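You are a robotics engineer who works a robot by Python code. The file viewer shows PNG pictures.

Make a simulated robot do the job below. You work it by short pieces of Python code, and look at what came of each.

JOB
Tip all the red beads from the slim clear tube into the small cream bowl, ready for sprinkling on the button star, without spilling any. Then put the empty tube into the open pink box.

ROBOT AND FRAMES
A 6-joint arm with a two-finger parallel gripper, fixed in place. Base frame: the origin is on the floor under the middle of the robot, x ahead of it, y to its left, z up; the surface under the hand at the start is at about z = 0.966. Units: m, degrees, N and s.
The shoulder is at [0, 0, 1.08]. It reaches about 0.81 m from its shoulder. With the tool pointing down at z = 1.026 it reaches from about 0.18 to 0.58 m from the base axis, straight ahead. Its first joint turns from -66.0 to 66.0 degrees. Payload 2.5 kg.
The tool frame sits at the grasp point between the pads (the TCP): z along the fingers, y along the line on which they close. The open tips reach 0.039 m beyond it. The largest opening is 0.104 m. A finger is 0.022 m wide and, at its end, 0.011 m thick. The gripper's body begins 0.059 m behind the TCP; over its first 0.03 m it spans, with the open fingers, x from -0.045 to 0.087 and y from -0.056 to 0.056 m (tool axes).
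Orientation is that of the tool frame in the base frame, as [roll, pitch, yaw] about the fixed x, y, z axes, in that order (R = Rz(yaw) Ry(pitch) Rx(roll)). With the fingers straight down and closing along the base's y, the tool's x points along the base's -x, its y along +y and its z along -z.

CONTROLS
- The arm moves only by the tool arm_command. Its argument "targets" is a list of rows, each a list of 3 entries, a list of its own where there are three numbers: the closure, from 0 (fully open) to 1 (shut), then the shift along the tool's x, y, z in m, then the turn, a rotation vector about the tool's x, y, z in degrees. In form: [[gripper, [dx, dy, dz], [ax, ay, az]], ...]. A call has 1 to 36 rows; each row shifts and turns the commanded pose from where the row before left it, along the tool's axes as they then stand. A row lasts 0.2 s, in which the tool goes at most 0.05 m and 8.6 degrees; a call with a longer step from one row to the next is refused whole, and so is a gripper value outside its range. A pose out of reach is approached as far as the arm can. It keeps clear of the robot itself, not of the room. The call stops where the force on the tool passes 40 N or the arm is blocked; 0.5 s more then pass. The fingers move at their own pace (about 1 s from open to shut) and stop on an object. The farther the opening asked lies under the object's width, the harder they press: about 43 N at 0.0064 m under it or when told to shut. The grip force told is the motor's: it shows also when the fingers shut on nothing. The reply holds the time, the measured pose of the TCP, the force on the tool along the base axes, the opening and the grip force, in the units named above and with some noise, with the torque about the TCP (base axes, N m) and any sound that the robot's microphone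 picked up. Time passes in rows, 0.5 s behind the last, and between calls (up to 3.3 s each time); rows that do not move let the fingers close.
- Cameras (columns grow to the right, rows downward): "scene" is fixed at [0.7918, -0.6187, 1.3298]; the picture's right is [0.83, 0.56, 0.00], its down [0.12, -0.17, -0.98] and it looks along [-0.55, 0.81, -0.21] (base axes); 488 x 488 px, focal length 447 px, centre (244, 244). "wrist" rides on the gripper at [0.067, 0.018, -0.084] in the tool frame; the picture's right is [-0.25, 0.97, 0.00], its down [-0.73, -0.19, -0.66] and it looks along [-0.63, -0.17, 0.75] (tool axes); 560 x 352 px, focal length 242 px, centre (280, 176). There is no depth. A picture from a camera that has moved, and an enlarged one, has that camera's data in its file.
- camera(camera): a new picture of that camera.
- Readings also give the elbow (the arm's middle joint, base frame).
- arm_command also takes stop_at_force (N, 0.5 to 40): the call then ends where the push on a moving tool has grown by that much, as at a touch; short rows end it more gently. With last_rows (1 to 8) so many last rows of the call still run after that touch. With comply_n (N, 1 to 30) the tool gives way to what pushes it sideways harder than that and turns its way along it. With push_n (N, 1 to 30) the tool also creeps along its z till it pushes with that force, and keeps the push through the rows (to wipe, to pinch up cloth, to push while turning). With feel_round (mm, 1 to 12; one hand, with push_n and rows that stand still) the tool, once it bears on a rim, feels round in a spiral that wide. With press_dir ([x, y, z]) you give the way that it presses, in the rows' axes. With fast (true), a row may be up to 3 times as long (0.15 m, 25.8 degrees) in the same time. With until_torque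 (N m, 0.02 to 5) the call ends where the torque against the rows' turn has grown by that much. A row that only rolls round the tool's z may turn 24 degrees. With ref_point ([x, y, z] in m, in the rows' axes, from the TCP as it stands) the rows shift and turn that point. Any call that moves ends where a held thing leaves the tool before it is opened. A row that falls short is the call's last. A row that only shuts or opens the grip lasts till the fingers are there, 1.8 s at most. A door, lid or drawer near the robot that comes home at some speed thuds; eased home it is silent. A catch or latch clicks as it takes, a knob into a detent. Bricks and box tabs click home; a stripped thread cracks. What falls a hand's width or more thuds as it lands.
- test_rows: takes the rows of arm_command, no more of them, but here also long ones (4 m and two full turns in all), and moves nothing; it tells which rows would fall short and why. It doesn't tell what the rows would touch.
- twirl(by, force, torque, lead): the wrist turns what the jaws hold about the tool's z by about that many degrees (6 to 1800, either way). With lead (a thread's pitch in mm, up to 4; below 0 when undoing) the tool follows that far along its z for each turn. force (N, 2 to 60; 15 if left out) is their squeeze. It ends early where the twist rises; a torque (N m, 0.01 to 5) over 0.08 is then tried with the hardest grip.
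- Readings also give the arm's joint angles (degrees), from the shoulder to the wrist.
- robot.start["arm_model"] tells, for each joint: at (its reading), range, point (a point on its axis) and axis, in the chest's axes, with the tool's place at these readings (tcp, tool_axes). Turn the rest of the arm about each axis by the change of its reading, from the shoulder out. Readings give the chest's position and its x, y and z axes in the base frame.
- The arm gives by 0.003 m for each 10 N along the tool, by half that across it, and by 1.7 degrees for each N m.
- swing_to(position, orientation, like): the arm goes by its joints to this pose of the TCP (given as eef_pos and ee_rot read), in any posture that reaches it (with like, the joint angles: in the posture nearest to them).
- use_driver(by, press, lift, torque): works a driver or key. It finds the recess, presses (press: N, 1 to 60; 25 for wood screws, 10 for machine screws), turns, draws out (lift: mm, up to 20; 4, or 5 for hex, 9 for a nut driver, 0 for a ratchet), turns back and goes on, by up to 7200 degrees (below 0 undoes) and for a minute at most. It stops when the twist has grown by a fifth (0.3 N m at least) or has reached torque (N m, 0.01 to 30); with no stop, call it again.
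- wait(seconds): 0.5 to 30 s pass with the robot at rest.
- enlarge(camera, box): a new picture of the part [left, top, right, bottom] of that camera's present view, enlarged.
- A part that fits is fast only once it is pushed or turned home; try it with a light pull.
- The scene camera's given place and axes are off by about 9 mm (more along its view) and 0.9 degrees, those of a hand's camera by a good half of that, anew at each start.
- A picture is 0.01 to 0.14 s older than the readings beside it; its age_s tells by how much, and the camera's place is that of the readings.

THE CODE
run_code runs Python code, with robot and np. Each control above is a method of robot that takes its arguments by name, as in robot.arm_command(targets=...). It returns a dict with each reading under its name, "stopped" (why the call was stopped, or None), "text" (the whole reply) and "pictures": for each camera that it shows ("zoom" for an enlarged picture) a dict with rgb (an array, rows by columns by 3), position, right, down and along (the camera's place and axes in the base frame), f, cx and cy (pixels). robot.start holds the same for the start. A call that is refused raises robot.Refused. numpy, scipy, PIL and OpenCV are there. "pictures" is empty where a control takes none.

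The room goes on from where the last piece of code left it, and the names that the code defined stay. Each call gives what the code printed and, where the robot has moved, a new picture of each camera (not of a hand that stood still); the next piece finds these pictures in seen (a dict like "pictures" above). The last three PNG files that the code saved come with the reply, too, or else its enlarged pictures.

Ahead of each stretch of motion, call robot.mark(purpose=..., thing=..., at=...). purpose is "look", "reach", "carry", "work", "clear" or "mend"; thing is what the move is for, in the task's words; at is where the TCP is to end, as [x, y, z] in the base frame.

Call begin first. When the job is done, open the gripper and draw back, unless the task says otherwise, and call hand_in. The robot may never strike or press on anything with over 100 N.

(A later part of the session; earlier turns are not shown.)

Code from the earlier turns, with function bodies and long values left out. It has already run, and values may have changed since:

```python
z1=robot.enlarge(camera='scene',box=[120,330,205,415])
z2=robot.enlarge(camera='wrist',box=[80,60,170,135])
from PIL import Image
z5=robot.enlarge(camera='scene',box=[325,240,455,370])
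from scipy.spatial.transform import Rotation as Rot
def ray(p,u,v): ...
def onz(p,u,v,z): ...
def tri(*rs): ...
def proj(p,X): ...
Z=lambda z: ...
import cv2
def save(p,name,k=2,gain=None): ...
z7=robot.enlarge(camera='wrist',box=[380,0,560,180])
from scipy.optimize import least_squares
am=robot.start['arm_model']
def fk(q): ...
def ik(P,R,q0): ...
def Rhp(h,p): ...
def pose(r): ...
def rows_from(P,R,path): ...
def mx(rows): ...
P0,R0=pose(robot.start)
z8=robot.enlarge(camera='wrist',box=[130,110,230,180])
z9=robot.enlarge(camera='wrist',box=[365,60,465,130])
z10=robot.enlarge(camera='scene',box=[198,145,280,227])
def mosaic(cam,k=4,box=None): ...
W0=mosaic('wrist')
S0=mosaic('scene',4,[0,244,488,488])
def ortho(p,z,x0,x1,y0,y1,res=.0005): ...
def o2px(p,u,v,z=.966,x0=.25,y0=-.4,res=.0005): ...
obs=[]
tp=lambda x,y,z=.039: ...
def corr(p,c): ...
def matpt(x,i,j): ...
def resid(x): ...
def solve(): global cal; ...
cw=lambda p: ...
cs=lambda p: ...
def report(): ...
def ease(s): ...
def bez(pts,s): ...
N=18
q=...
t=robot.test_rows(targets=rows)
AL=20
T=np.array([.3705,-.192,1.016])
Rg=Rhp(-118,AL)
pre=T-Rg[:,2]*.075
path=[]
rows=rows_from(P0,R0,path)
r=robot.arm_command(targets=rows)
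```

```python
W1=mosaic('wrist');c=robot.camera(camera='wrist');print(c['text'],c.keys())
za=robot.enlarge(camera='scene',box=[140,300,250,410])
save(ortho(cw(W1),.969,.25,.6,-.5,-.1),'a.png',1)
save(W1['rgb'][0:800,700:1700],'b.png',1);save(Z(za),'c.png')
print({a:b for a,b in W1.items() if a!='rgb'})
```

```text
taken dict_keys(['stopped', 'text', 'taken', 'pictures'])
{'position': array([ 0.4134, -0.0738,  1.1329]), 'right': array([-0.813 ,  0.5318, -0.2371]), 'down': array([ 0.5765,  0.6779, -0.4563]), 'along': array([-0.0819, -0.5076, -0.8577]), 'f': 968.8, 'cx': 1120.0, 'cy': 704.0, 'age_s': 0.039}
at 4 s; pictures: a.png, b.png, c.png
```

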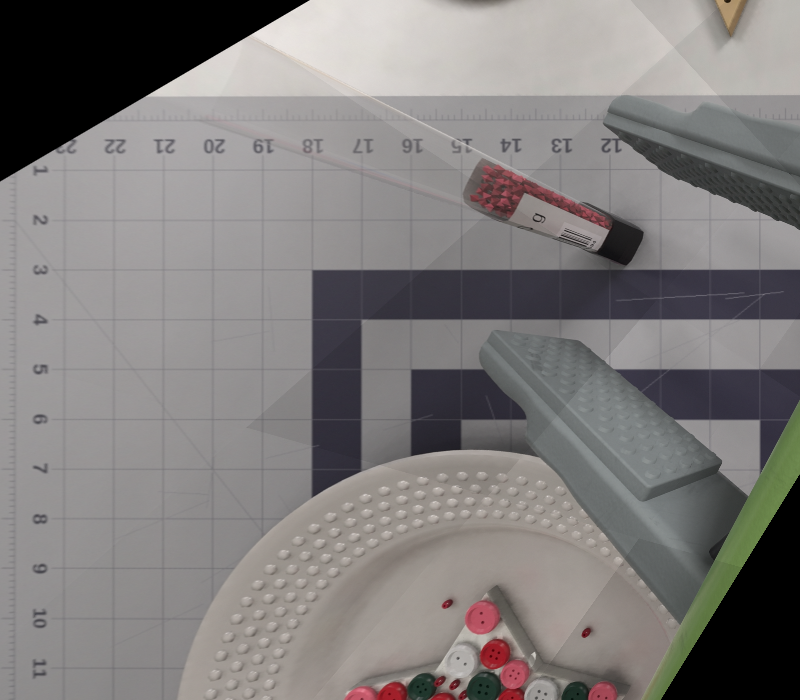

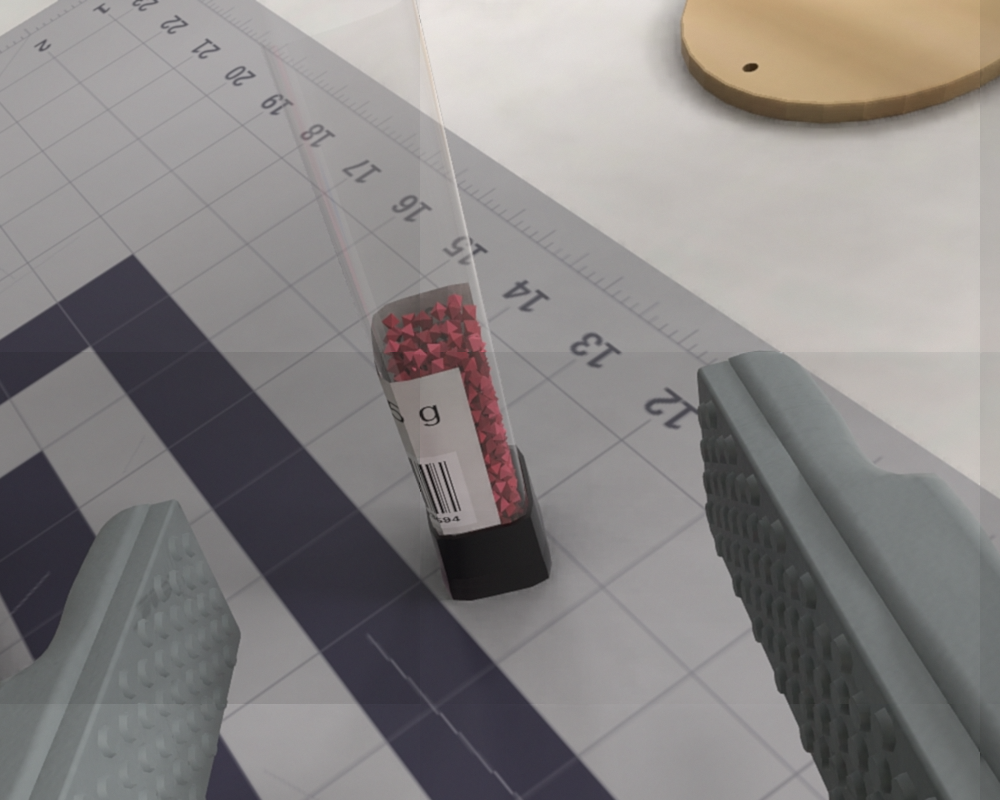

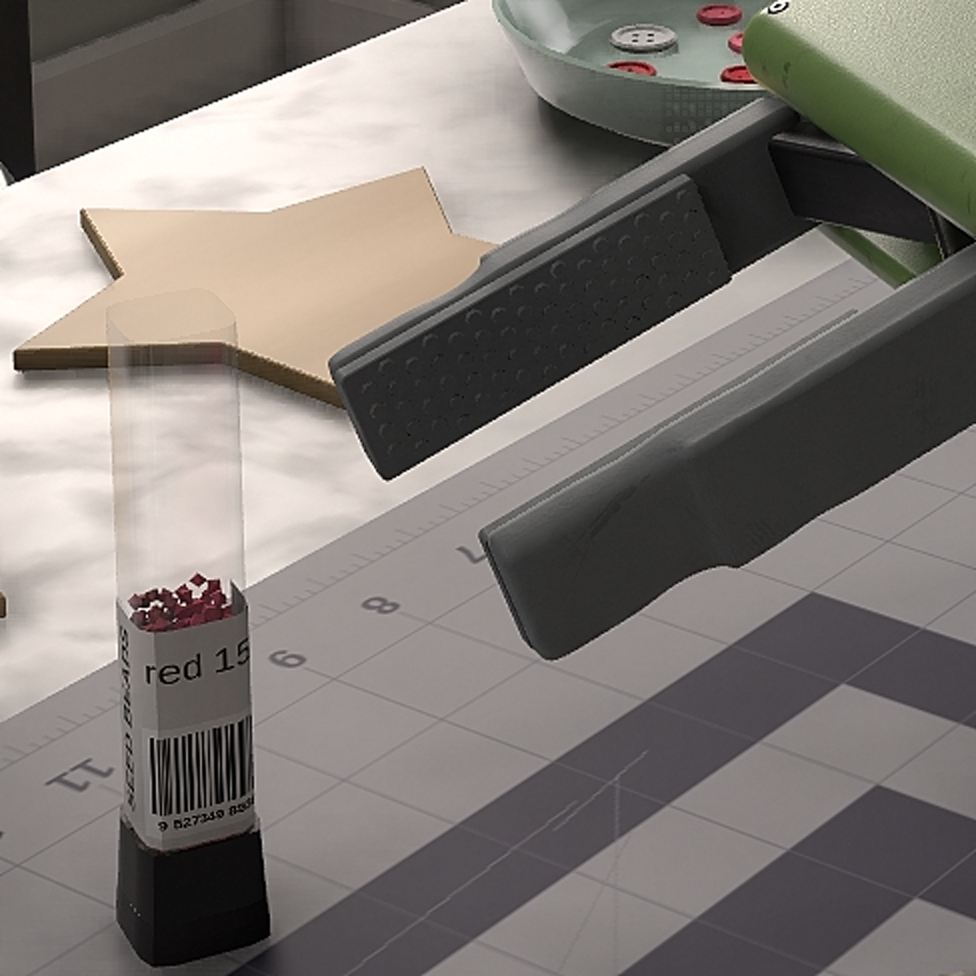

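```python
P1,R1=pose(r);m1=cw(W1)
for (i,j),uv in {(3,18):(312.5,270),(4,17):(361.5,319.5),(5,16):(411.5,369.5),(3,22):(113.5,270),(7,22):(113.5,469),(4,10):(710,319.5),(3,9):(760,270)}.items():
    obs.append(('w',W1,'mat',(i,j),o2px(m1,*uv,z=.969,y0=-.5),.002))
solve();report()
m1=cw(W1);tl=lambda X:R1.T@(X-P1)
for a,b in [((698,368),(338,370)),((707,513),(386,482)),((175,499),(478,530))]:
    X,e=tri(ray(m1,a[0]+700,a[1]),ray(cs(Z(za)),b[0]/2,b[1]/2));print('tip',tl(X),e)
X,e=tri(ray(m1,700+429,331),ray(cs(Z(z1)),232.5,219),ray(cw(Z(z2)),275,183));print('label top',X,e,tl(X))
print('foot front',[onz(m1,700+u,v,cal[14]) for u,v in [(453,599),(497,597),(548,578)]],[tl(onz(m1,700+u,v,cal[14])) for u,v in [(453,599),(497,597),(548,578)]])
print('label top outline',[tl(onz(m1,700+u,v,X[2])) for u,v in [(373,320),(380,305),(420,291),(465,283),(476,292),(486,330),(460,367),(425,376),(388,381),(376,350)]])
```

```text
[-0.0037  0.0018  0.0107  0.007   0.0029  0.0083  0.0072  0.0085  0.0135
  0.008  -0.0022 -0.0025  0.3854 -0.0438  0.9678 -0.0049  0.0254] 
sd [0.0004 0.0004 0.0005 0.0013 0.0013 0.0014 0.0017 0.001  0.0017 0.0014
 0.0024 0.0012 0.0003 0.0004 0.0005 0.0013 0.0001] 
res [-0.3 -0.2  0.3  0.3 -0.   0.3 -0.2 -0.4  0.1 -0.   0.1 -0.1  0.1 -0.
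  0.   0.3  0.1  0.2 -0.2 -0.   0.2  0.2 -0.1 -0.  -0.4  0.3  0.5  0.1
  0.   0.3  0.4  0.   0.  -0.  -0.7 -0.1  1.1 -0.2  1.2  0.3 -1.  -0.2
 -0.9  0.4 -0.7 -0.6 -0.1 -0.2  1.3 -0.6 -0.  -0.4 -0.2 -0.  -0.3 -0.3
  0.3 -0.1  0.1 -0.3 -0.5  0.5  0.2  0.1 -0.9  0.5  1.3  0.9  0.4  1.
  1.   1.2  1.   0.6 -0.2 -0.2  0.4 -0. ]
tube top (array([ 0.3692, -0.1921,  1.0715]), [np.float64(0.00012709873602158908), np.float64(0.00012709873602154736)])
bead top (array([ 0.3691, -0.192 ,  1.023 ]), [np.float64(5.868034206816133e-05), np.float64(5.86803420682869e-05)])
tube base (array([ 0.3701, -0.1935,  0.9668]), [np.float64(0.00032507690973734556), np.float64(0.00032507690973736003)])
bowl rim (array([ 0.5048, -0.0423,  1.0039]), [np.float64(1.760294761238235e-05), np.float64(1.7602947612414147e-05)])
box corner top (array([0.4323, 0.278 , 1.0257]), [np.float64(0.0006524777823528813), np.float64(0.0006524777823529593)]) bottom (array([0.4323, 0.2785, 0.9668]), [np.float64(0.000661213854350884), np.float64(0.000661213854350999)])
tip [0.0118 0.0334 0.0308] [np.float64(0.0008799803756046541), np.float64(0.0008799803756048547)]
tip [-0.0092  0.0325  0.0318] [np.float64(0.0007800123392024785), np.float64(0.0007800123392025302)]
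tip [ 0.0111 -0.0301  0.0313] [np.float64(0.00021713022762625577), np.float64(0.00021713022762631382)]
label top [ 0.3693 -0.1922  1.0232] [np.float64(0.000417370378046091), np.float64(0.00015475710919638544), np.float64(0.0003697345579524795)] [0.0076 0.002  0.0732]
foot front [array([ 0.3823, -0.1883,  0.9678]), array([ 0.3755, -0.1826,  0.9678]), array([ 0.3655, -0.1793,  0.9678])] [array([-0.0477, -0.0076,  0.0834]), array([-0.0484,  0.001 ,  0.0817]), array([-0.0478,  0.0114,  0.0834])]
label top outline [array([ 0.0098, -0.0068,  0.0792]), array([ 0.0108, -0.0054,  0.082 ]), array([0.0111, 0.0012, 0.0826]), array([0.0107, 0.0084, 0.0817]), array([0.0098, 0.0098, 0.0791]), array([0.0067, 0.0102, 0.0708]), array([0.0045, 0.0055, 0.065 ]), array([0.0045, 0.0002, 0.065 ]), array([ 0.0049, -0.0055,  0.0659]), array([ 0.0074, -0.0068,  0.0728])]
at 4 s; pictures: none, as the robot has not moved
```

```python
obs2=[]
for o in obs:
    if o[2]=='pt':
        l=R0.T@(o[3]-P0);obs2.append((o[0],o[1],'tip',(P0,R0,np.sign(l[0]),np.sign(l[1]),.1042,17),o[4],o[5]))
    else: obs2.append(o)
for (sx,sy),a,b in [((1,1),(698,366),(337,369)),((-1,1),(707,515),(386,484)),((1,-1),(175,498),(477,529)),((-1,-1),(242,634),None)]:
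    obs2.append(('w',W1,'tip',(P1,R1,sx,sy,.0615,18),np.array([a[0]+700,a[1]]),.006))
    if b: obs2.append(('s',Z(za),'tip',(P1,R1,sx,sy,.0615,18),np.array(b)/2,.001))
def resid(x):
    r=[]
    for c,p,k,d,px,sg in obs2:
        m=corr(p,x[:6] if c=='w' else x[6:12])
        X=matpt(x,*d) if k=='mat' else d[0]+d[1]@[d[2]*x[19],d[3]*(d[4]/2+x[20]),x[d[5]]]
        r+=list((proj(m,X)-px)/p['f']/sg)
    r+=list(x[:3]/[.004,.004,.008])+list(x[3:6]/.008)+list(x[6:9]/[.007,.007,.014])+list(x[9:12]/.014)+[(x[14]-.966)/.004,(x[16]-.0254)/.001,(x[19]-.011)/.001,x[20]/.001]
    return np.array(r)
def solve():
    global cal
    s=least_squares(resid,np.r_[np.zeros(12),.383,-.044,.966,0,.0254,.039,.039,.011,0],x_scale=.01);cal=s.x
    print(cal,'\nsd',np.sqrt(np.diag(np.linalg.inv(s.jac.T@s.jac))),'\nres',s.fun.round(1))
solve();report();m1=cw(W1)
X,e=tri(ray(m1,700+429,331),ray(cs(Z(z1)),232.5,219),ray(cw(Z(z2)),275,183));print('label top',X,e,tl(X))
print('label top outline',[tl(onz(m1,700+u,v,X[2])) for u,v in [(373,320),(380,305),(420,291),(465,283),(476,292),(486,330),(460,367),(425,376),(388,381),(376,350)]])
```

```text
[-0.0046  0.0016  0.0107  0.0057  0.0039  0.0089  0.0061  0.0091  0.0108
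  0.0075 -0.0006 -0.0032  0.386  -0.0445  0.9666 -0.0052  0.0254  0.04
  0.0326  0.0109  0.001 ] 
sd [0.0003 0.0004 0.0006 0.0013 0.0014 0.0014 0.0017 0.001  0.0014 0.0014
 0.0023 0.0012 0.0003 0.0004 0.0004 0.0013 0.     0.0005 0.0005 0.0002
 0.0003] 
res [-0.7 -0.1  0.1  0.3 -0.2  0.3  0.1 -0.3  0.4  0.   0.3 -0.1  0.2 -0.1
 -0.1 -0.3  0.1 -0.3 -0.4 -0.1  0.2  0.1  0.1 -0.1 -0.7 -0.1  0.3 -0.3
 -0.1  0.   0.4 -0.2  0.2  0.1 -0.4 -0.1  1.1 -0.3  1.1 -0.2  1.3 -1.
  1.2 -0.7 -0.1 -0.5  0.2  0.   0.4 -0.1  0.1  0.1  0.1  0.5  0.1  0.1
  0.3  0.3  0.4  0.  -0.7  0.2 -0.7 -0.2 -1.3 -0.1  0.5  2.3 -0.5  2.3
 -0.4 -0.5 -0.6 -0.2  0.2  0.3 -0.8 -0.1 -1.1  0.4  1.3  0.7  0.5  1.1
  0.9  1.3  0.8  0.5 -0.  -0.2  0.2  0.  -0.1  1. ]
tube top (array([ 0.3696, -0.1934,  1.0705]), [np.float64(0.00022729776290801313), np.float64(0.00022729776290792688)])
bead top (array([ 0.3696, -0.1932,  1.0219]), [np.float64(0.0001393989139858072), np.float64(0.00013939891398577188)])
tube base (array([ 0.3706, -0.1947,  0.9656]), [np.float64(0.0003835460247135088), np.float64(0.0003835460247134781)])
bowl rim (array([ 0.5057, -0.0431,  1.0028]), [np.float64(2.5972785692839648e-05), np.float64(2.5972785692952594e-05)])
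box corner top (array([0.4331, 0.2788, 1.0244]), [np.float64(0.0005800467470491763), np.float64(0.0005800467470492644)]) bottom (array([0.4332, 0.2793, 0.9652]), [np.float64(0.0005713723192368997), np.float64(0.0005713723192369674)])
label top [ 0.3696 -0.1935  1.0222] [np.float64(0.0006412636734372878), np.float64(0.000392062081322043), np.float64(0.0004304037562279213)] [0.007  0.0011 0.0744]
label top outline [array([ 0.0094, -0.0077,  0.0809]), array([ 0.0104, -0.0063,  0.0837]), array([0.0107, 0.0004, 0.0843]), array([0.0103, 0.0076, 0.0834]), array([0.0094, 0.0091, 0.0808]), array([0.0063, 0.0095, 0.0724]), array([0.0041, 0.0047, 0.0665]), array([ 0.0041, -0.0007,  0.0666]), array([ 0.0044, -0.0064,  0.0675]), array([ 0.007 , -0.0077,  0.0744])]
at 4 s; pictures: none, as the robot has not moved
```

```python
T=np.array([.3696,-.1933,1.015]);G=T-Rg[:,2]*.015
path=[]
for i in range(1,8):
    s=ease(i/7);path.append((.42+.26*(i/7),P1+(G-P1)*s,Rg))
for g in (.75,.80,.83,.86,.86,.86): path.append((g,G,Rg))
rows=rows_from(P1,R1,path)
robot.mark(purpose='reach',thing='slim clear tube',at=G.tolist())
r=robot.arm_command(targets=rows);print(r['text']);print(G)
zb=robot.enlarge(camera='scene',box=[120,325,210,415]);save(Z(zb),'a.png')
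zc=robot.enlarge(camera='wrist',box=[110,0,430,200]);save(Z(zc),'b.png')
```

```text
time_s: 7.2
eef_pos: [0.3756, -0.1795, 1.0206]
ee_rot: [-180.0, -70.5, -118.0]
contact_force: [0.4, 0.3, 0.1]
mean force: [0.04, -0.18, 0.02]
wrist_torque: [0.0, -0.03, -0.04]
opening: 0.0175
grip_force: 14.3
joint angles: [0.8, 49.4, 0.0, 89.2, -93.8, 112.3, -72.8]
elbow: [0.2669, -0.0064, 1.2738]
joints allow a turn about the tool's z of: [240.0, -100.0]
chest position: [0.0003, 0.0004, 1.0806]
chest axes: [[1.0, 0.0, 0.0], [0.0, 1.0, 0.0], [0.0, 0.0, 1.0]]
[ 0.3762 -0.1809  1.0201]
at 7 s; pictures: scene, wrist, a.png, b.png
```

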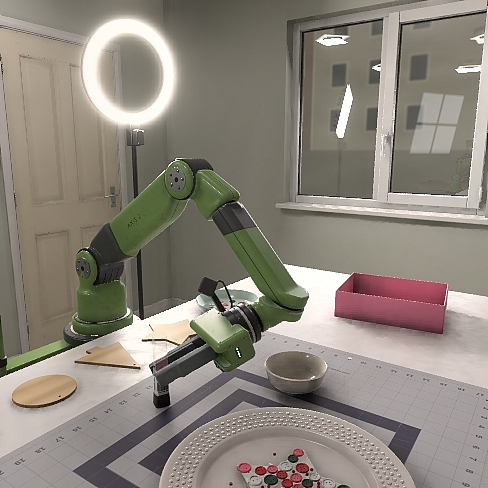

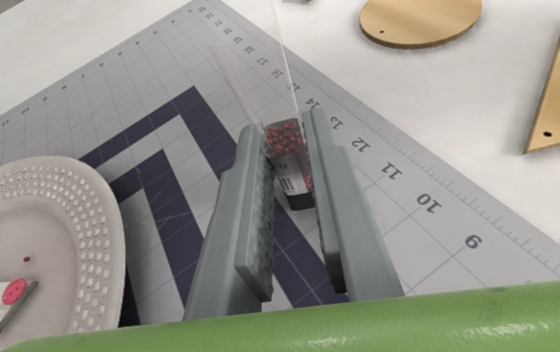

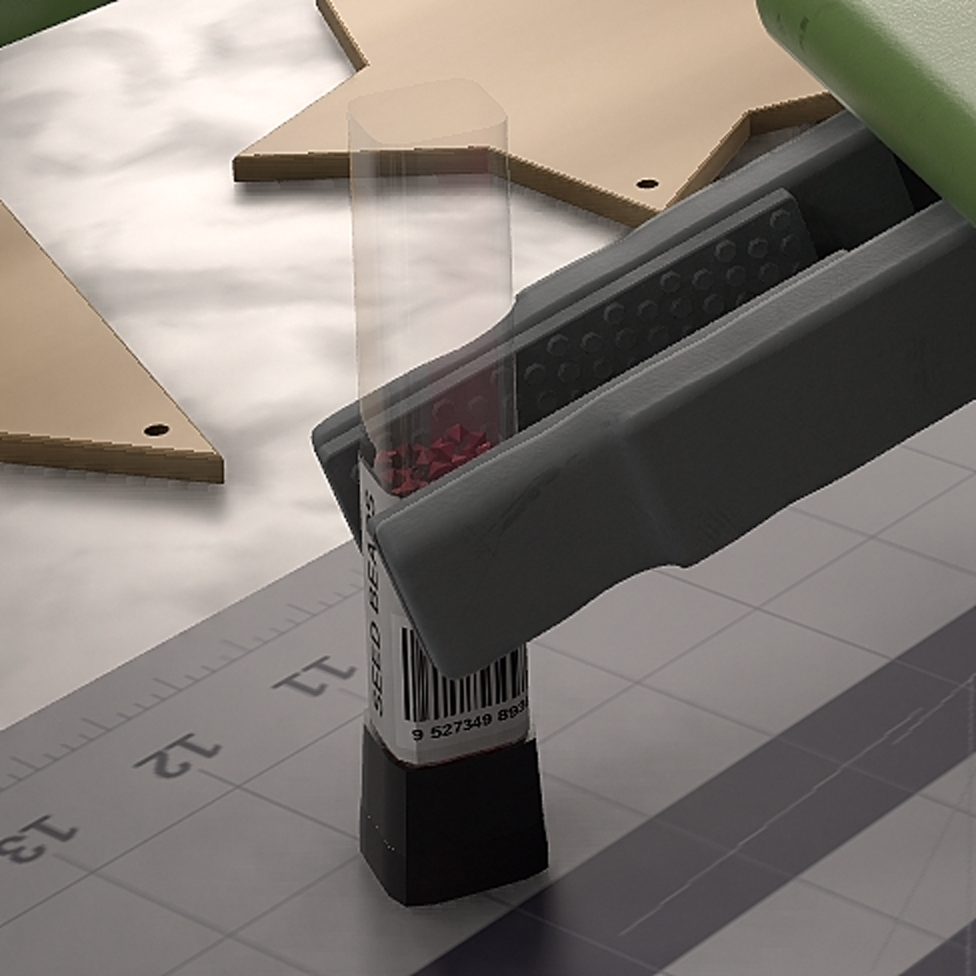

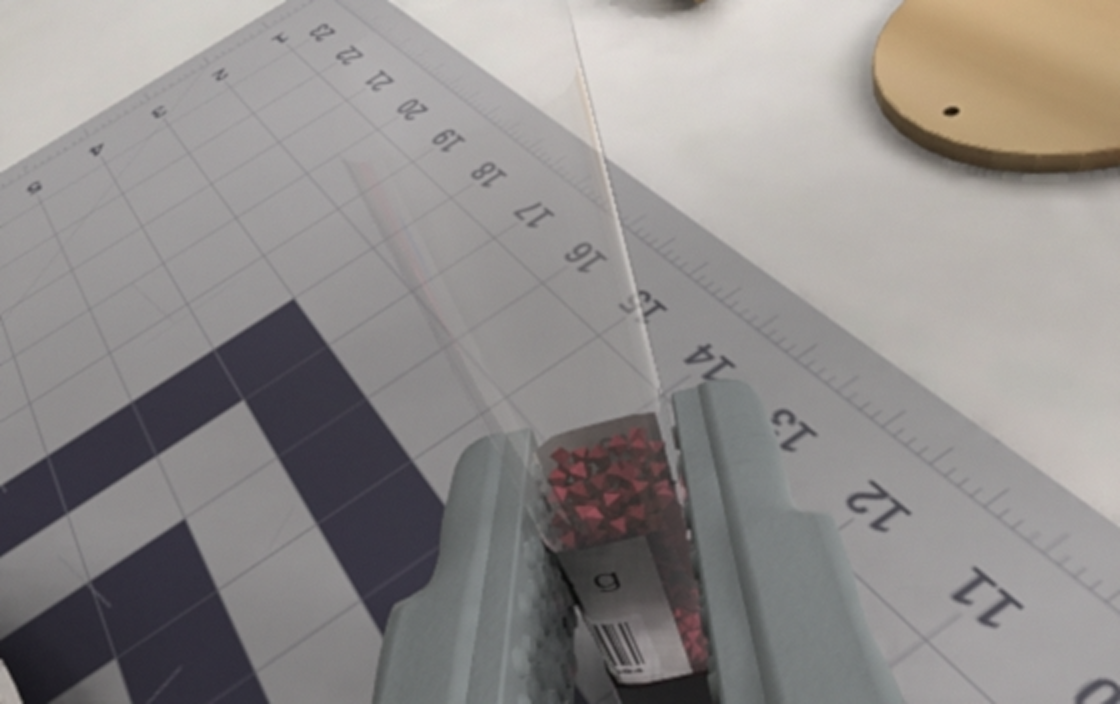

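```python
P2,R2=pose(r);tl=lambda X:R2.T@(X-P2)
zb_,zc_=cs(Z(zb)),cw(Z(zc))
for a,b in [((672,392),(322,447)),((531,428),(373,516))]:
    X,e=tri(ray(zc_,a[0]/2,a[1]/2),ray(zb_,b[0]/2,b[1]/2));print('tip',tl(X),e)
top=onz(zb_,428/2,112/2,1.0705);print('top',top,proj(zb_,[.3696,-.1934,1.0705])*2)
top=np.array([.3696,-.1930,1.0705])
u_t=R2.T@[0,0,1.];w_t=np.cross(u_t,[0,1,0]);top_t=tl(top);top_t[1]=0;lip=top_t+.009*w_t;bot_t=top_t-.1045*u_t
print(u_t,w_t,top_t,lip,bot_t)
B=np.array([.5057,-.0431,1.003])
def pourpose(th,h):
    H=np.array([np.cos(np.radians(h)),np.sin(np.radians(h)),0])
    zl=float(PchipInterpolator([50,75,90,105,120,140],[1.066,1.032,1.015,1.006,1.001,1.000])(th))
    back=np.interp(th,[50,105,140],[.012,.012,.008])
    L=B-H*back;L[2]=zl;R=Rhp(h,19.7+th);return L-R@lip,R
from scipy.interpolate import PchipInterpolator
for h in (-118,-110,-100):
    q=np.array(r['joint angles'])
    for th in (50,60,75,90,105,120,135):
        P,R=pourpose(th,h);q,e=ik(P,R,q);print(h,th,P,q.round(0),round(e,4))
```

```text
tip [0.011  0.0089 0.0247] [np.float64(0.00047059686101438847), np.float64(0.00047059686101436657)]
tip [ 0.0103 -0.0101  0.0244] [np.float64(0.0002373574346539252), np.float64(0.0002373574346537659)]
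top [ 0.3691 -0.1922  1.0705] [423.9465 115.919 ]
[ 0.9426  0.     -0.3338] [ 0.3338 -0.      0.9426] [ 0.052   0.     -0.0028] [0.055  0.     0.0057] [-0.0465  0.      0.0321]
-118 50 [0.5365 0.0148 1.0523] [  -8.   64.   -0.   21.  -67.  134. -107.] 0.0
-118 60 [0.5372 0.0161 1.0474] [ -5.  55.   0.  40. -45. 111. -93.] 0.0
-118 75 [0.5368 0.0154 1.0422] [ -0.  47.  -0.  56. -22.  89. -89.] 0.0
-118 90 [0.5347 0.0115 1.0389] [  6.  42.  -0.  69.  -0.  74. -97.] 0.0
-118 105 [0.531  0.0045 1.042 ] [  12.   40.   -0.   77.   21.   69. -113.] 0.0
-118 120 [ 0.5252 -0.0065  1.0466] [  18.   41.    0.   84.   39.   73. -133.] 0.0
-118 135 [ 0.5183 -0.0194  1.0522] [  23.   44.   -0.   88.   49.   83. -151.] 0.0
-110 50 [0.5281 0.0185 1.0523] [  -9.   56.    0.   39.  -57.  117. -100.] 0.0
-110 60 [0.5286 0.02   1.0474] [ -6.  51.   0.  48. -42. 104. -96.] 0.0
-110 75 [0.5284 0.0192 1.0422] [ -0.  45.  -0.  59. -21.  88. -97.] 0.0
-110 90 [0.5268 0.015  1.0389] [   6.   43.    0.   68.   -1.   78. -106.] 0.0
-110 105 [0.5241 0.0076 1.042 ] [  12.   42.    0.   74.   17.   76. -121.] 0.0
-110 120 [ 0.5199 -0.0041  1.0466] [  18.   43.   -0.   79.   32.   81. -138.] 0.0
-110 135 [ 0.5149 -0.0178  1.0522] [  23.   47.   -0.   81.   40.   92. -153.] 0.0
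-100 50 [0.5171 0.0214 1.0523] [ -10.   49.   -0.   52.  -52.  104. -100.] 0.0
-100 60 [0.5174 0.023  1.0474] [  -6.   46.   -0.   57.  -39.   96. -100.] 0.0
-100 75 [0.5172 0.0222 1.0422] [  -1.   44.   -0.   63.  -20.   87. -106.] 0.0
-100 90 [0.5164 0.0178 1.0389] [   6.   43.   -0.   68.   -3.   82. -117.] 0.0
-100 105 [0.5151 0.01   1.042 ] [  12.   44.   -0.   70.   12.   85. -131.] 0.0
-100 120 [ 0.5129 -0.0023  1.0466] [  18.   47.    0.   71.   23.   93. -145.] 0.0
-100 135 [ 0.5104 -0.0166  1.0522] [  23.   52.    0.   71.   29.  105. -158.] 0.0
at 7 s; pictures: none, as the robot has not moved
```

```python
HH=-110;GR=.86
pts=[top_t+(bot_t-top_t)*s+a*.011*w_t+np.array([0,b*.011,0]) for s in np.linspace(0,1,15) for a in(-1,1) for b in(-1,1)]
pts+=[np.array([x,y,z]) for x in(-.011,.011) for y in(-.022,.022) for z in(.025,0,-.03)]
pts+=[np.array([x,y,z]) for x in np.linspace(-.045,.087,6) for y in(-.056,0,.056) for z in(-.059,-.09,-.12)]
pts=np.array(pts)
def clear(P,R):
    X=P+pts@R.T;rr=np.hypot(*(X[:,:2]-B[:2]).T)
    return np.hypot(rr-.0465,X[:,2]-1.003).min().round(4),(X[:,2].min()-.9666).round(4)
Pe,Re=pourpose(60,HH);path=[];q=np.array(r['joint angles']);N=20;cl=[]
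for i in range(1,N+1):
    s=ease(i/N);p=bez([P2,P2+[0,0,.11],Pe+[-.01,-.01,.07],Pe],s)
    k=ease(np.clip((s-.08)/.92,0,1))*.5+.5*np.clip((s-.08)/.92,0,1)**2
    R=Rhp(-118+(HH+118)*k,19.7+60*k);path.append((GR,p,R));q,e=ik(p,R,q);cl.append(clear(p,R)[0]);print(p,round(60*k),q.round(0),round(e,3),clear(p,R))
rows=rows_from(P2,R2,path);print(mx(rows))
t=robot.test_rows(targets=rows);print(t['text'])
if min(cl)>.012 and 'every row' in t['text']:
    robot.mark(purpose='carry',thing='slim clear tube',at=Pe.tolist())
    r=robot.arm_command(targets=rows);print(r['text'],Pe)
    zd=robot.enlarge(camera='scene',box=[245,295,355,405]);save(Z(zd),'a.png')
```

```text
[ 0.3756 -0.1795  1.023 ] 0 [  1.  49.  -0.  89. -94. 113. -73.] 0.0 (np.float64(0.0194), np.float64(0.0017))
[ 0.3759 -0.1791  1.0296] 0 [  1.  48.  -0.  89. -94. 113. -74.] 0.0 (np.float64(0.0255), np.float64(0.0083))
[ 0.3771 -0.1775  1.0393] 0 [  1.  47.  -0.  88. -95. 115. -76.] 0.0 (np.float64(0.0347), np.float64(0.018))
[ 0.3799 -0.1738  1.051 ] 0 [  0.  46.   0.  87. -96. 117. -79.] 0.0 (np.float64(0.0458), np.float64(0.0297))
[ 0.385  -0.167   1.0634] 1 [ -1.  45.   0.  85. -96. 119. -82.] 0.0 (np.float64(0.0536), np.float64(0.0418))
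[ 0.3928 -0.1567  1.0753] 2 [ -2.  45.  -0.  83. -96. 121. -86.] 0.0 (np.float64(0.0636), np.float64(0.053))
[ 0.4035 -0.1426  1.0857] 5 [ -3.  44.   0.  79. -95. 123. -90.] 0.0 (np.float64(0.0689), np.float64(0.0624))
[ 0.4167 -0.1252  1.0939] 9 [ -4.  44.   0.  74. -93. 124. -93.] 0.0 (np.float64(0.0757), np.float64(0.0693))
[ 0.432  -0.1051  1.0992] 14 [ -6.  45.   0.  68. -91. 126. -97.] 0.0 (np.float64(0.0561), np.float64(0.0734))
[ 0.4484 -0.0835  1.1015] 19 [  -7.   46.   -0.   62.  -87.  127. -100.] 0.0 (np.float64(0.0456), np.float64(0.0748))
[ 0.4649 -0.0618  1.1008] 25 [  -8.   48.    0.   55.  -83.  128. -103.] 0.0 (np.float64(0.0379), np.float64(0.0738))
[ 0.4807 -0.0412  1.0973] 32 [  -8.   49.    0.   50.  -78.  128. -104.] 0.0 (np.float64(0.0363), np.float64(0.0707))
[ 0.4947 -0.023   1.0915] 38 [  -8.   51.   -0.   45.  -73.  126. -105.] 0.0 (np.float64(0.0304), np.float64(0.066))
[ 0.5063 -0.0079  1.0841] 43 [  -8.   52.   -0.   42.  -66.  124. -104.] 0.0 (np.float64(0.0244), np.float64(0.0602))
[0.5153 0.0035 1.0758] 48 [  -8.   52.   -0.   42.  -60.  120. -102.] 0.0 (np.float64(0.0291), np.float64(0.0537))
[0.5215 0.0114 1.0673] 53 [  -7.   52.    0.   42.  -54.  115. -100.] 0.0 (np.float64(0.0317), np.float64(0.0472))
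[0.5254 0.0162 1.0595] 56 [ -7.  52.  -0.  44. -49. 111. -98.] 0.0 (np.float64(0.0304), np.float64(0.041))
[0.5275 0.0187 1.0531] 58 [ -6.  51.  -0.  46. -45. 107. -97.] 0.0 (np.float64(0.0273), np.float64(0.0359))
[0.5284 0.0197 1.0489] 60 [ -6.  51.  -0.  47. -43. 104. -96.] 0.0 (np.float64(0.0248), np.float64(0.0325))
[0.5286 0.02   1.0474] 60 [ -6.  51.  -0.  48. -42. 104. -96.] 0.0 (np.float64(0.0235), np.float64(0.0313))
(20, np.float64(0.02733754736579476), np.float64(6.303497785658085))
every row is in reach
time_s: 11.7
eef_pos: [0.5269, 0.0203, 1.0475]
ee_rot: [-179.6, -9.9, -109.9]
contact_force: [0.5, -0.9, 0.1]
wrist_torque: [-0.01, -0.01, 0.05]
opening: 0.0175
grip_force: 14.9
joint angles: [-5.7, 50.2, 0.0, 49.0, -41.0, 102.5, -95.2]
elbow: [0.2671, 0.0254, 1.2727]
joints allow a turn about the tool's z of: [260.0, -70.0]
chest position: [0.0003, 0.0004, 1.0806]
chest axes: [[1.0, 0.0, 0.0], [0.0, 1.0, 0.0], [0.0, 0.0, 1.0]] [0.5286 0.02   1.0474]
at 12 s; pictures: scene, wrist, a.png
```

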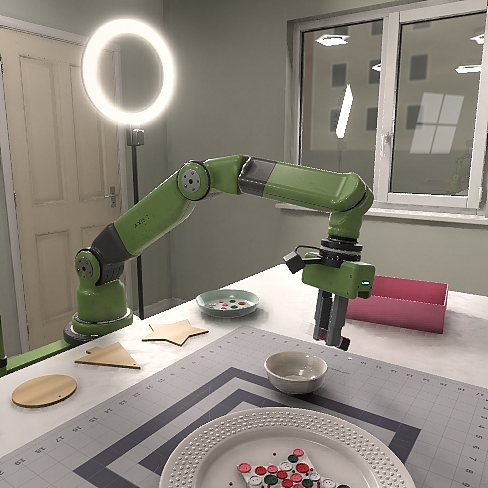

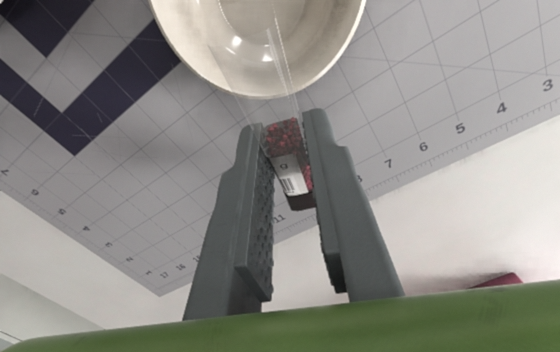

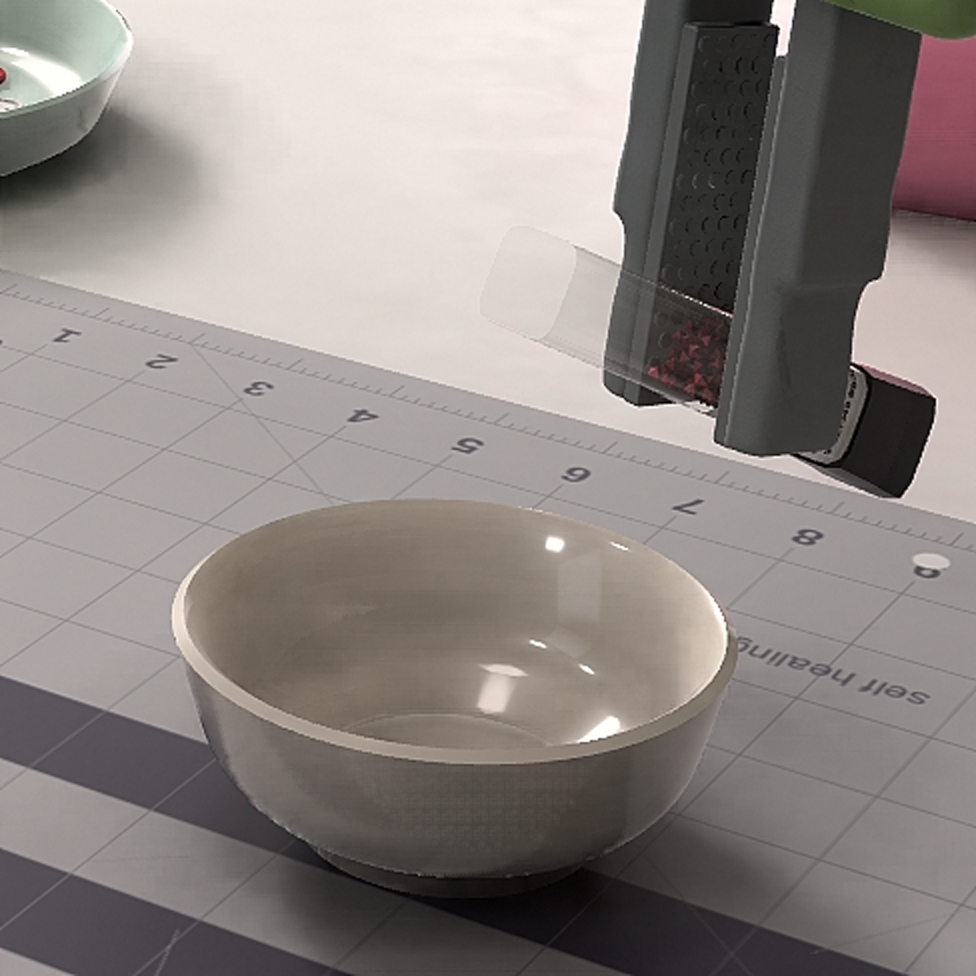

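```python
P3,R3=pose(r);zd_=cs(Z(zd))
print('mouth pred',proj(zd_,P3+R3@top_t)*2,'seen',(528,284))
def overlay(p,Xs,name,k=2):
    a=cv2.resize(np.array(p['rgb'],dtype=np.uint8),None,fx=k,fy=k,interpolation=cv2.INTER_CUBIC)
    for X in Xs:
        u=proj(p,X)*k;cv2.circle(a,(int(u[0]),int(u[1])),2,(0,0,255),-1)
    Image.fromarray(a).save(name)
ring=[B+.0477*np.array([np.cos(a),np.sin(a),0]) for a in np.linspace(0,6.283,60)]
mouth=[P3+R3@(top_t+a*.009*w_t+[0,b*.009,0]) for a in(-1,0,1) for b in (-1,0,1)]
overlay(zd_,ring+mouth,'a.png');overlay(cw(seen['wrist']),ring+mouth,'b.png')
for th in range(60,140,5): print(th,clear(*pourpose(th,HH)))
```

```text
mouth pred [526.137  288.8714] seen (528, 284)
60 (np.float64(0.0235), np.float64(0.0313))
65 (np.float64(0.022), np.float64(0.0325))
70 (np.float64(0.0199), np.float64(0.0344))
75 (np.float64(0.0177), np.float64(0.0368))
80 (np.float64(0.0148), np.float64(0.0394))
85 (np.float64(0.0123), np.float64(0.0425))
90 (np.float64(0.0106), np.float64(0.0451))
95 (np.float64(0.0096), np.float64(0.0428))
100 (np.float64(0.0093), np.float64(0.0398))
105 (np.float64(0.0096), np.float64(0.0375))
110 (np.float64(0.0105), np.float64(0.0354))
115 (np.float64(0.0117), np.float64(0.0336))
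120 (np.float64(0.0137), np.float64(0.0327))
125 (np.float64(0.0163), np.float64(0.0324))
130 (np.float64(0.0166), np.float64(0.0321))
135 (np.float64(0.0176), np.float64(0.0321))
at 12 s; pictures: a.png, b.png
```

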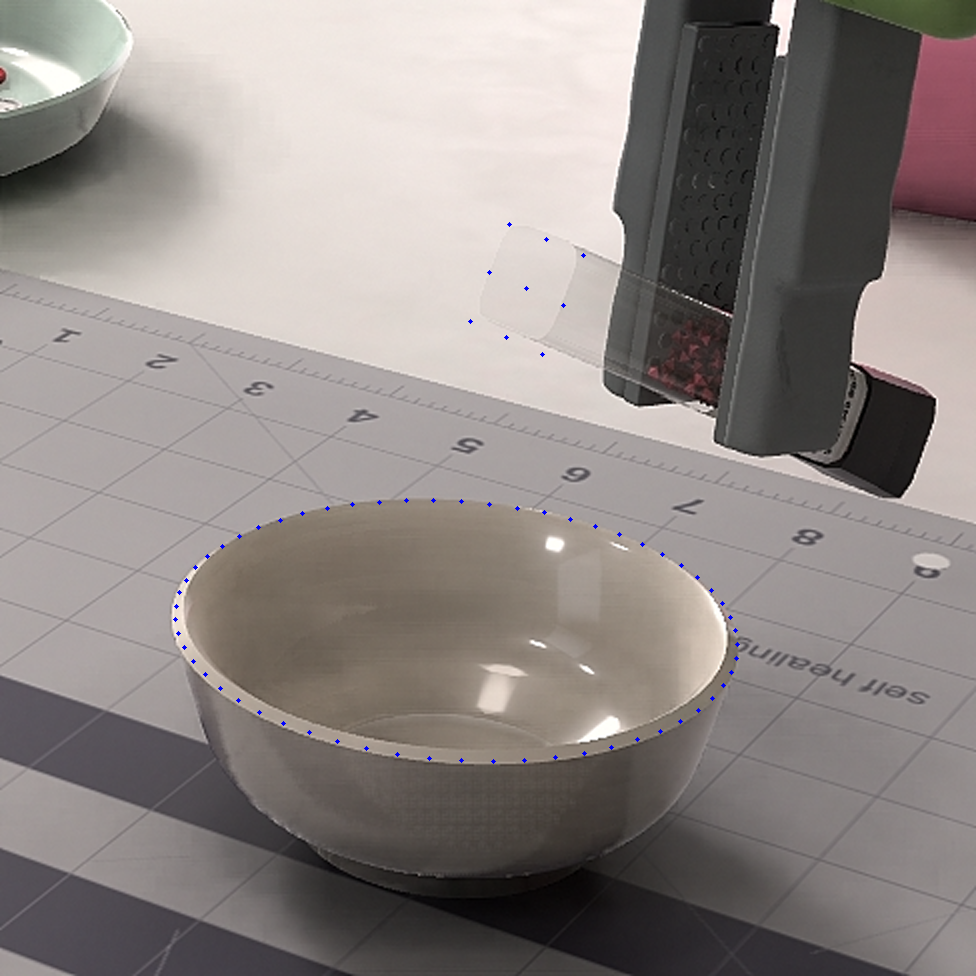

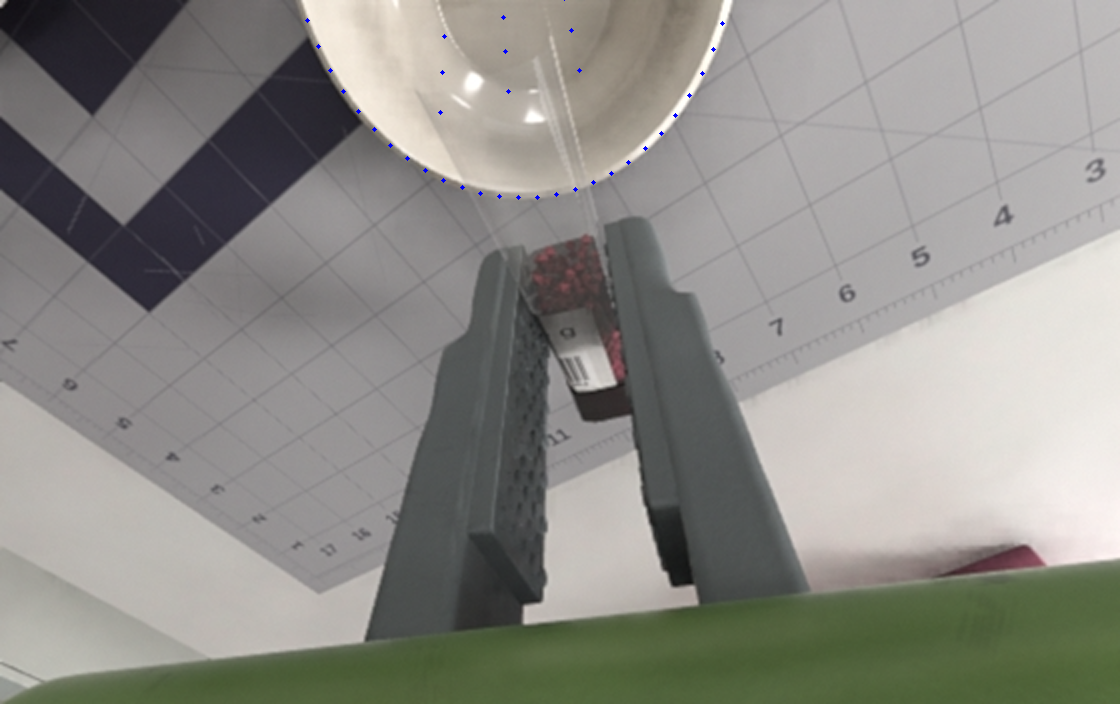

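```python
ths=[62,65,69,73,77,81,85,88.5,92,95,97.5,100,102,104,105.5,107,108.5,110,111,112,113,114]
path=[(GR,*pourpose(th,HH)) for th in ths]
rows=rows_from(P3,R3,path);print(mx(rows))
robot.mark(purpose='work',thing='red beads into the small cream bowl',at=pourpose(135,HH)[0].tolist())
r=robot.arm_command(targets=rows);print(r['text'],path[-1][1])
P4,R4=pose(r);print('lip',P4+R4@lip)
ze=robot.enlarge(camera='scene',box=[245,305,345,405]);save(Z(ze),'a.png')
zf=robot.enlarge(camera='wrist',box=[100,0,436,211]);save(Z(zf),'b.png')
```

```text
(22, np.float64(0.002040404330741831), np.float64(4.000000000000007))
time_s: 16.6
eef_pos: [0.5227, -0.0002, 1.045]
ee_rot: [179.8, 43.5, -110.1]
contact_force: [0.5, 0.8, -0.7]
wrist_torque: [0.01, 0.03, -0.01]
opening: 0.0175
grip_force: 14.9
joint angles: [15.9, 42.6, 0.0, 76.6, 26.0, 78.7, -130.6]
elbow: [0.236, -0.0678, 1.3046]
joints allow a turn about the tool's z of: [300.0, -40.0]
chest position: [0.0003, 0.0004, 1.0806]
chest axes: [[1.0, 0.0, 0.0], [0.0, 1.0, 0.0], [0.0, 0.0, 1.0]] [0.5217 0.0008 1.0444]
lip [ 0.5103 -0.0339  1.003 ]
at 17 s; pictures: scene, wrist, a.png, b.png
```

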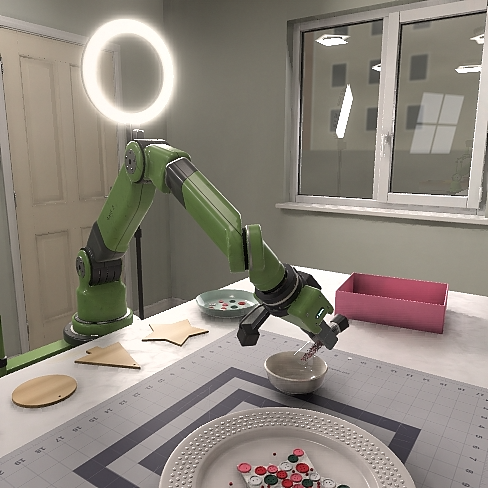

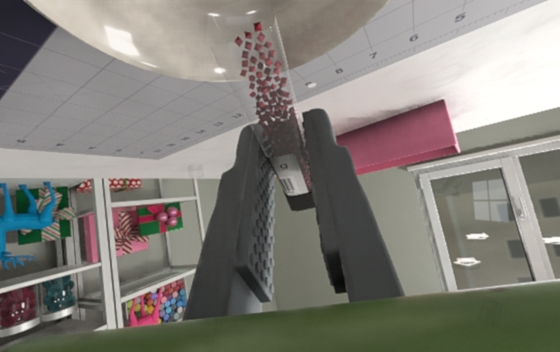

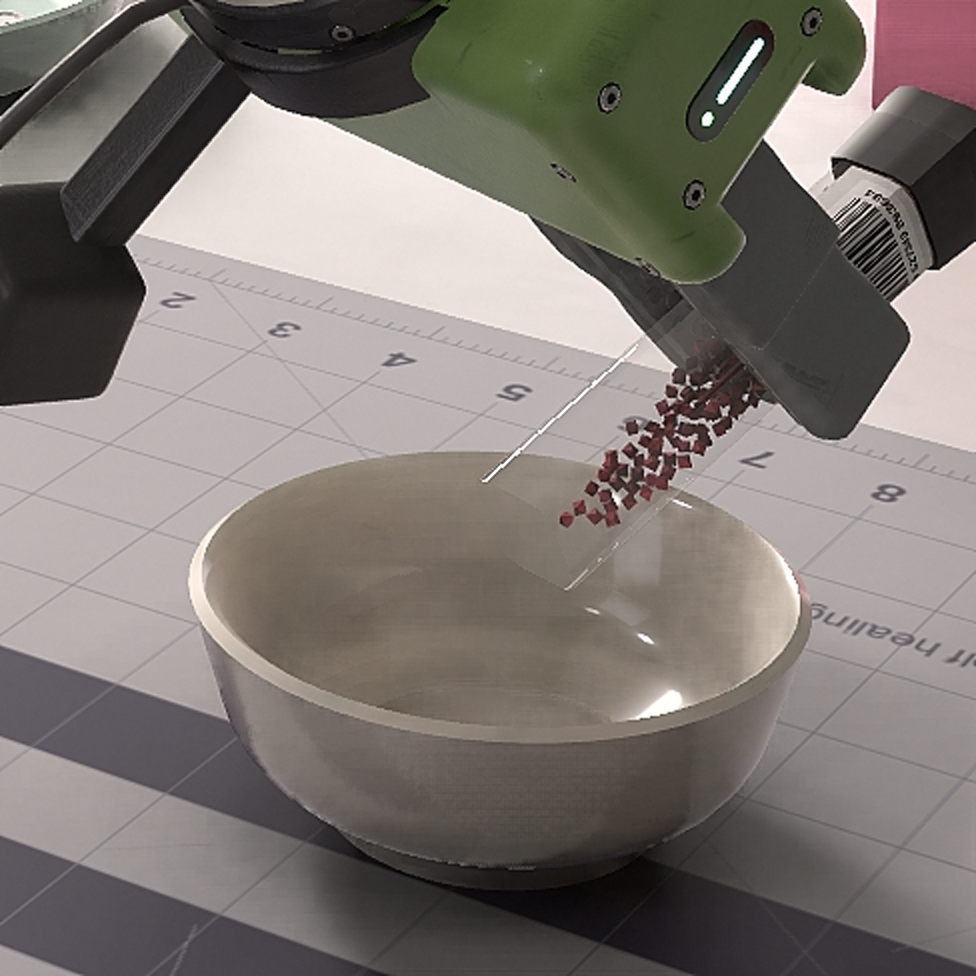

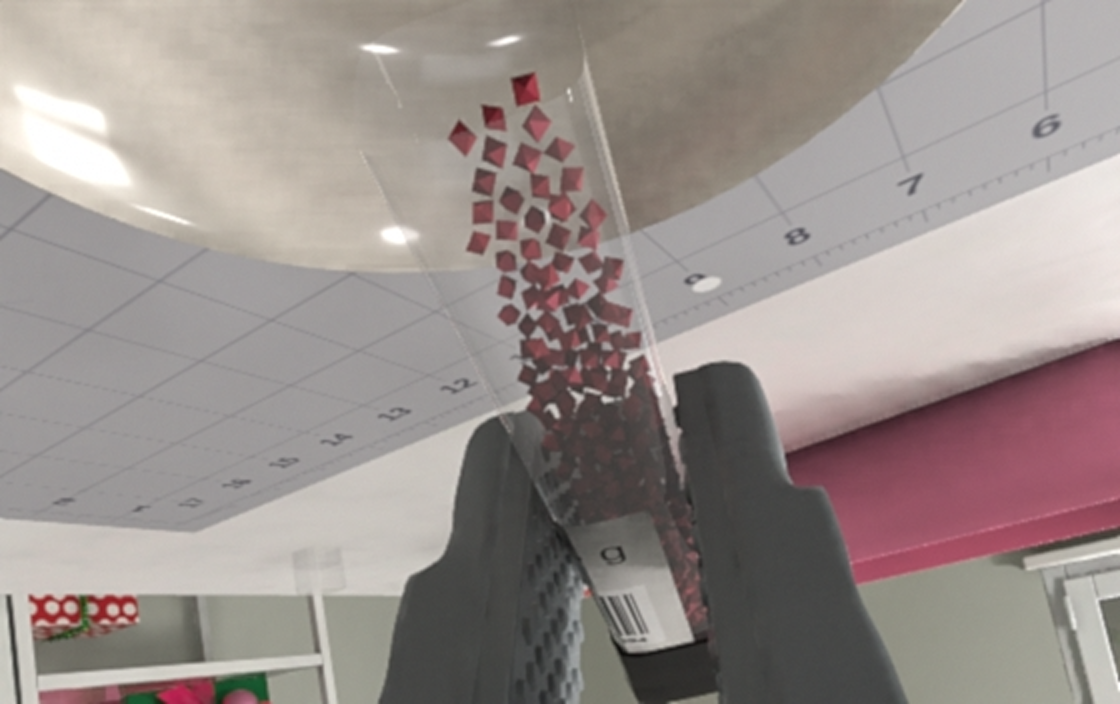

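```python
ths=list(np.linspace(114.5,124,16))+list(np.linspace(125,136,11))+[136]*4
path=[(GR,*pourpose(th,HH)) for th in ths]
rows=rows_from(P4,R4,path);print(mx(rows))
r=robot.arm_command(targets=rows);print(r['text'],path[-1][1])
P5,R5=pose(r);print('lip',P5+R5@lip)
ze=robot.enlarge(camera='scene',box=[245,305,345,405]);save(Z(ze),'a.png')
zf=robot.enlarge(camera='wrist',box=[100,0,436,211]);save(Z(zf),'b.png')
```

```text
(31, np.float64(0.0013796495955929928), np.float64(1.1000000000000119))
time_s: 23.7
eef_pos: [0.5154, -0.0181, 1.0516]
ee_rot: [178.9, 65.6, -111.1]
contact_force: [-0.2, -0.2, 0.3]
mean force: [-0.13, 0.03, -0.16]
wrist_torque: [-0.01, 0.01, 0.02]
opening: 0.0175
grip_force: 13.9
joint angles: [23.6, 47.5, 0.0, 80.6, 40.4, 93.3, -154.0]
elbow: [0.2403, -0.105, 1.2832]
joints allow a turn about the tool's z of: [320.0, -10.0]
chest position: [0.0003, 0.0004, 1.0806]
chest axes: [[1.0, 0.0, 0.0], [0.0, 1.0, 0.0], [0.0, 0.0, 1.0]] [ 0.5145 -0.0188  1.0525]
lip [ 0.509  -0.0344  0.9992]
at 24 s; pictures: scene, wrist, a.png, b.png
```

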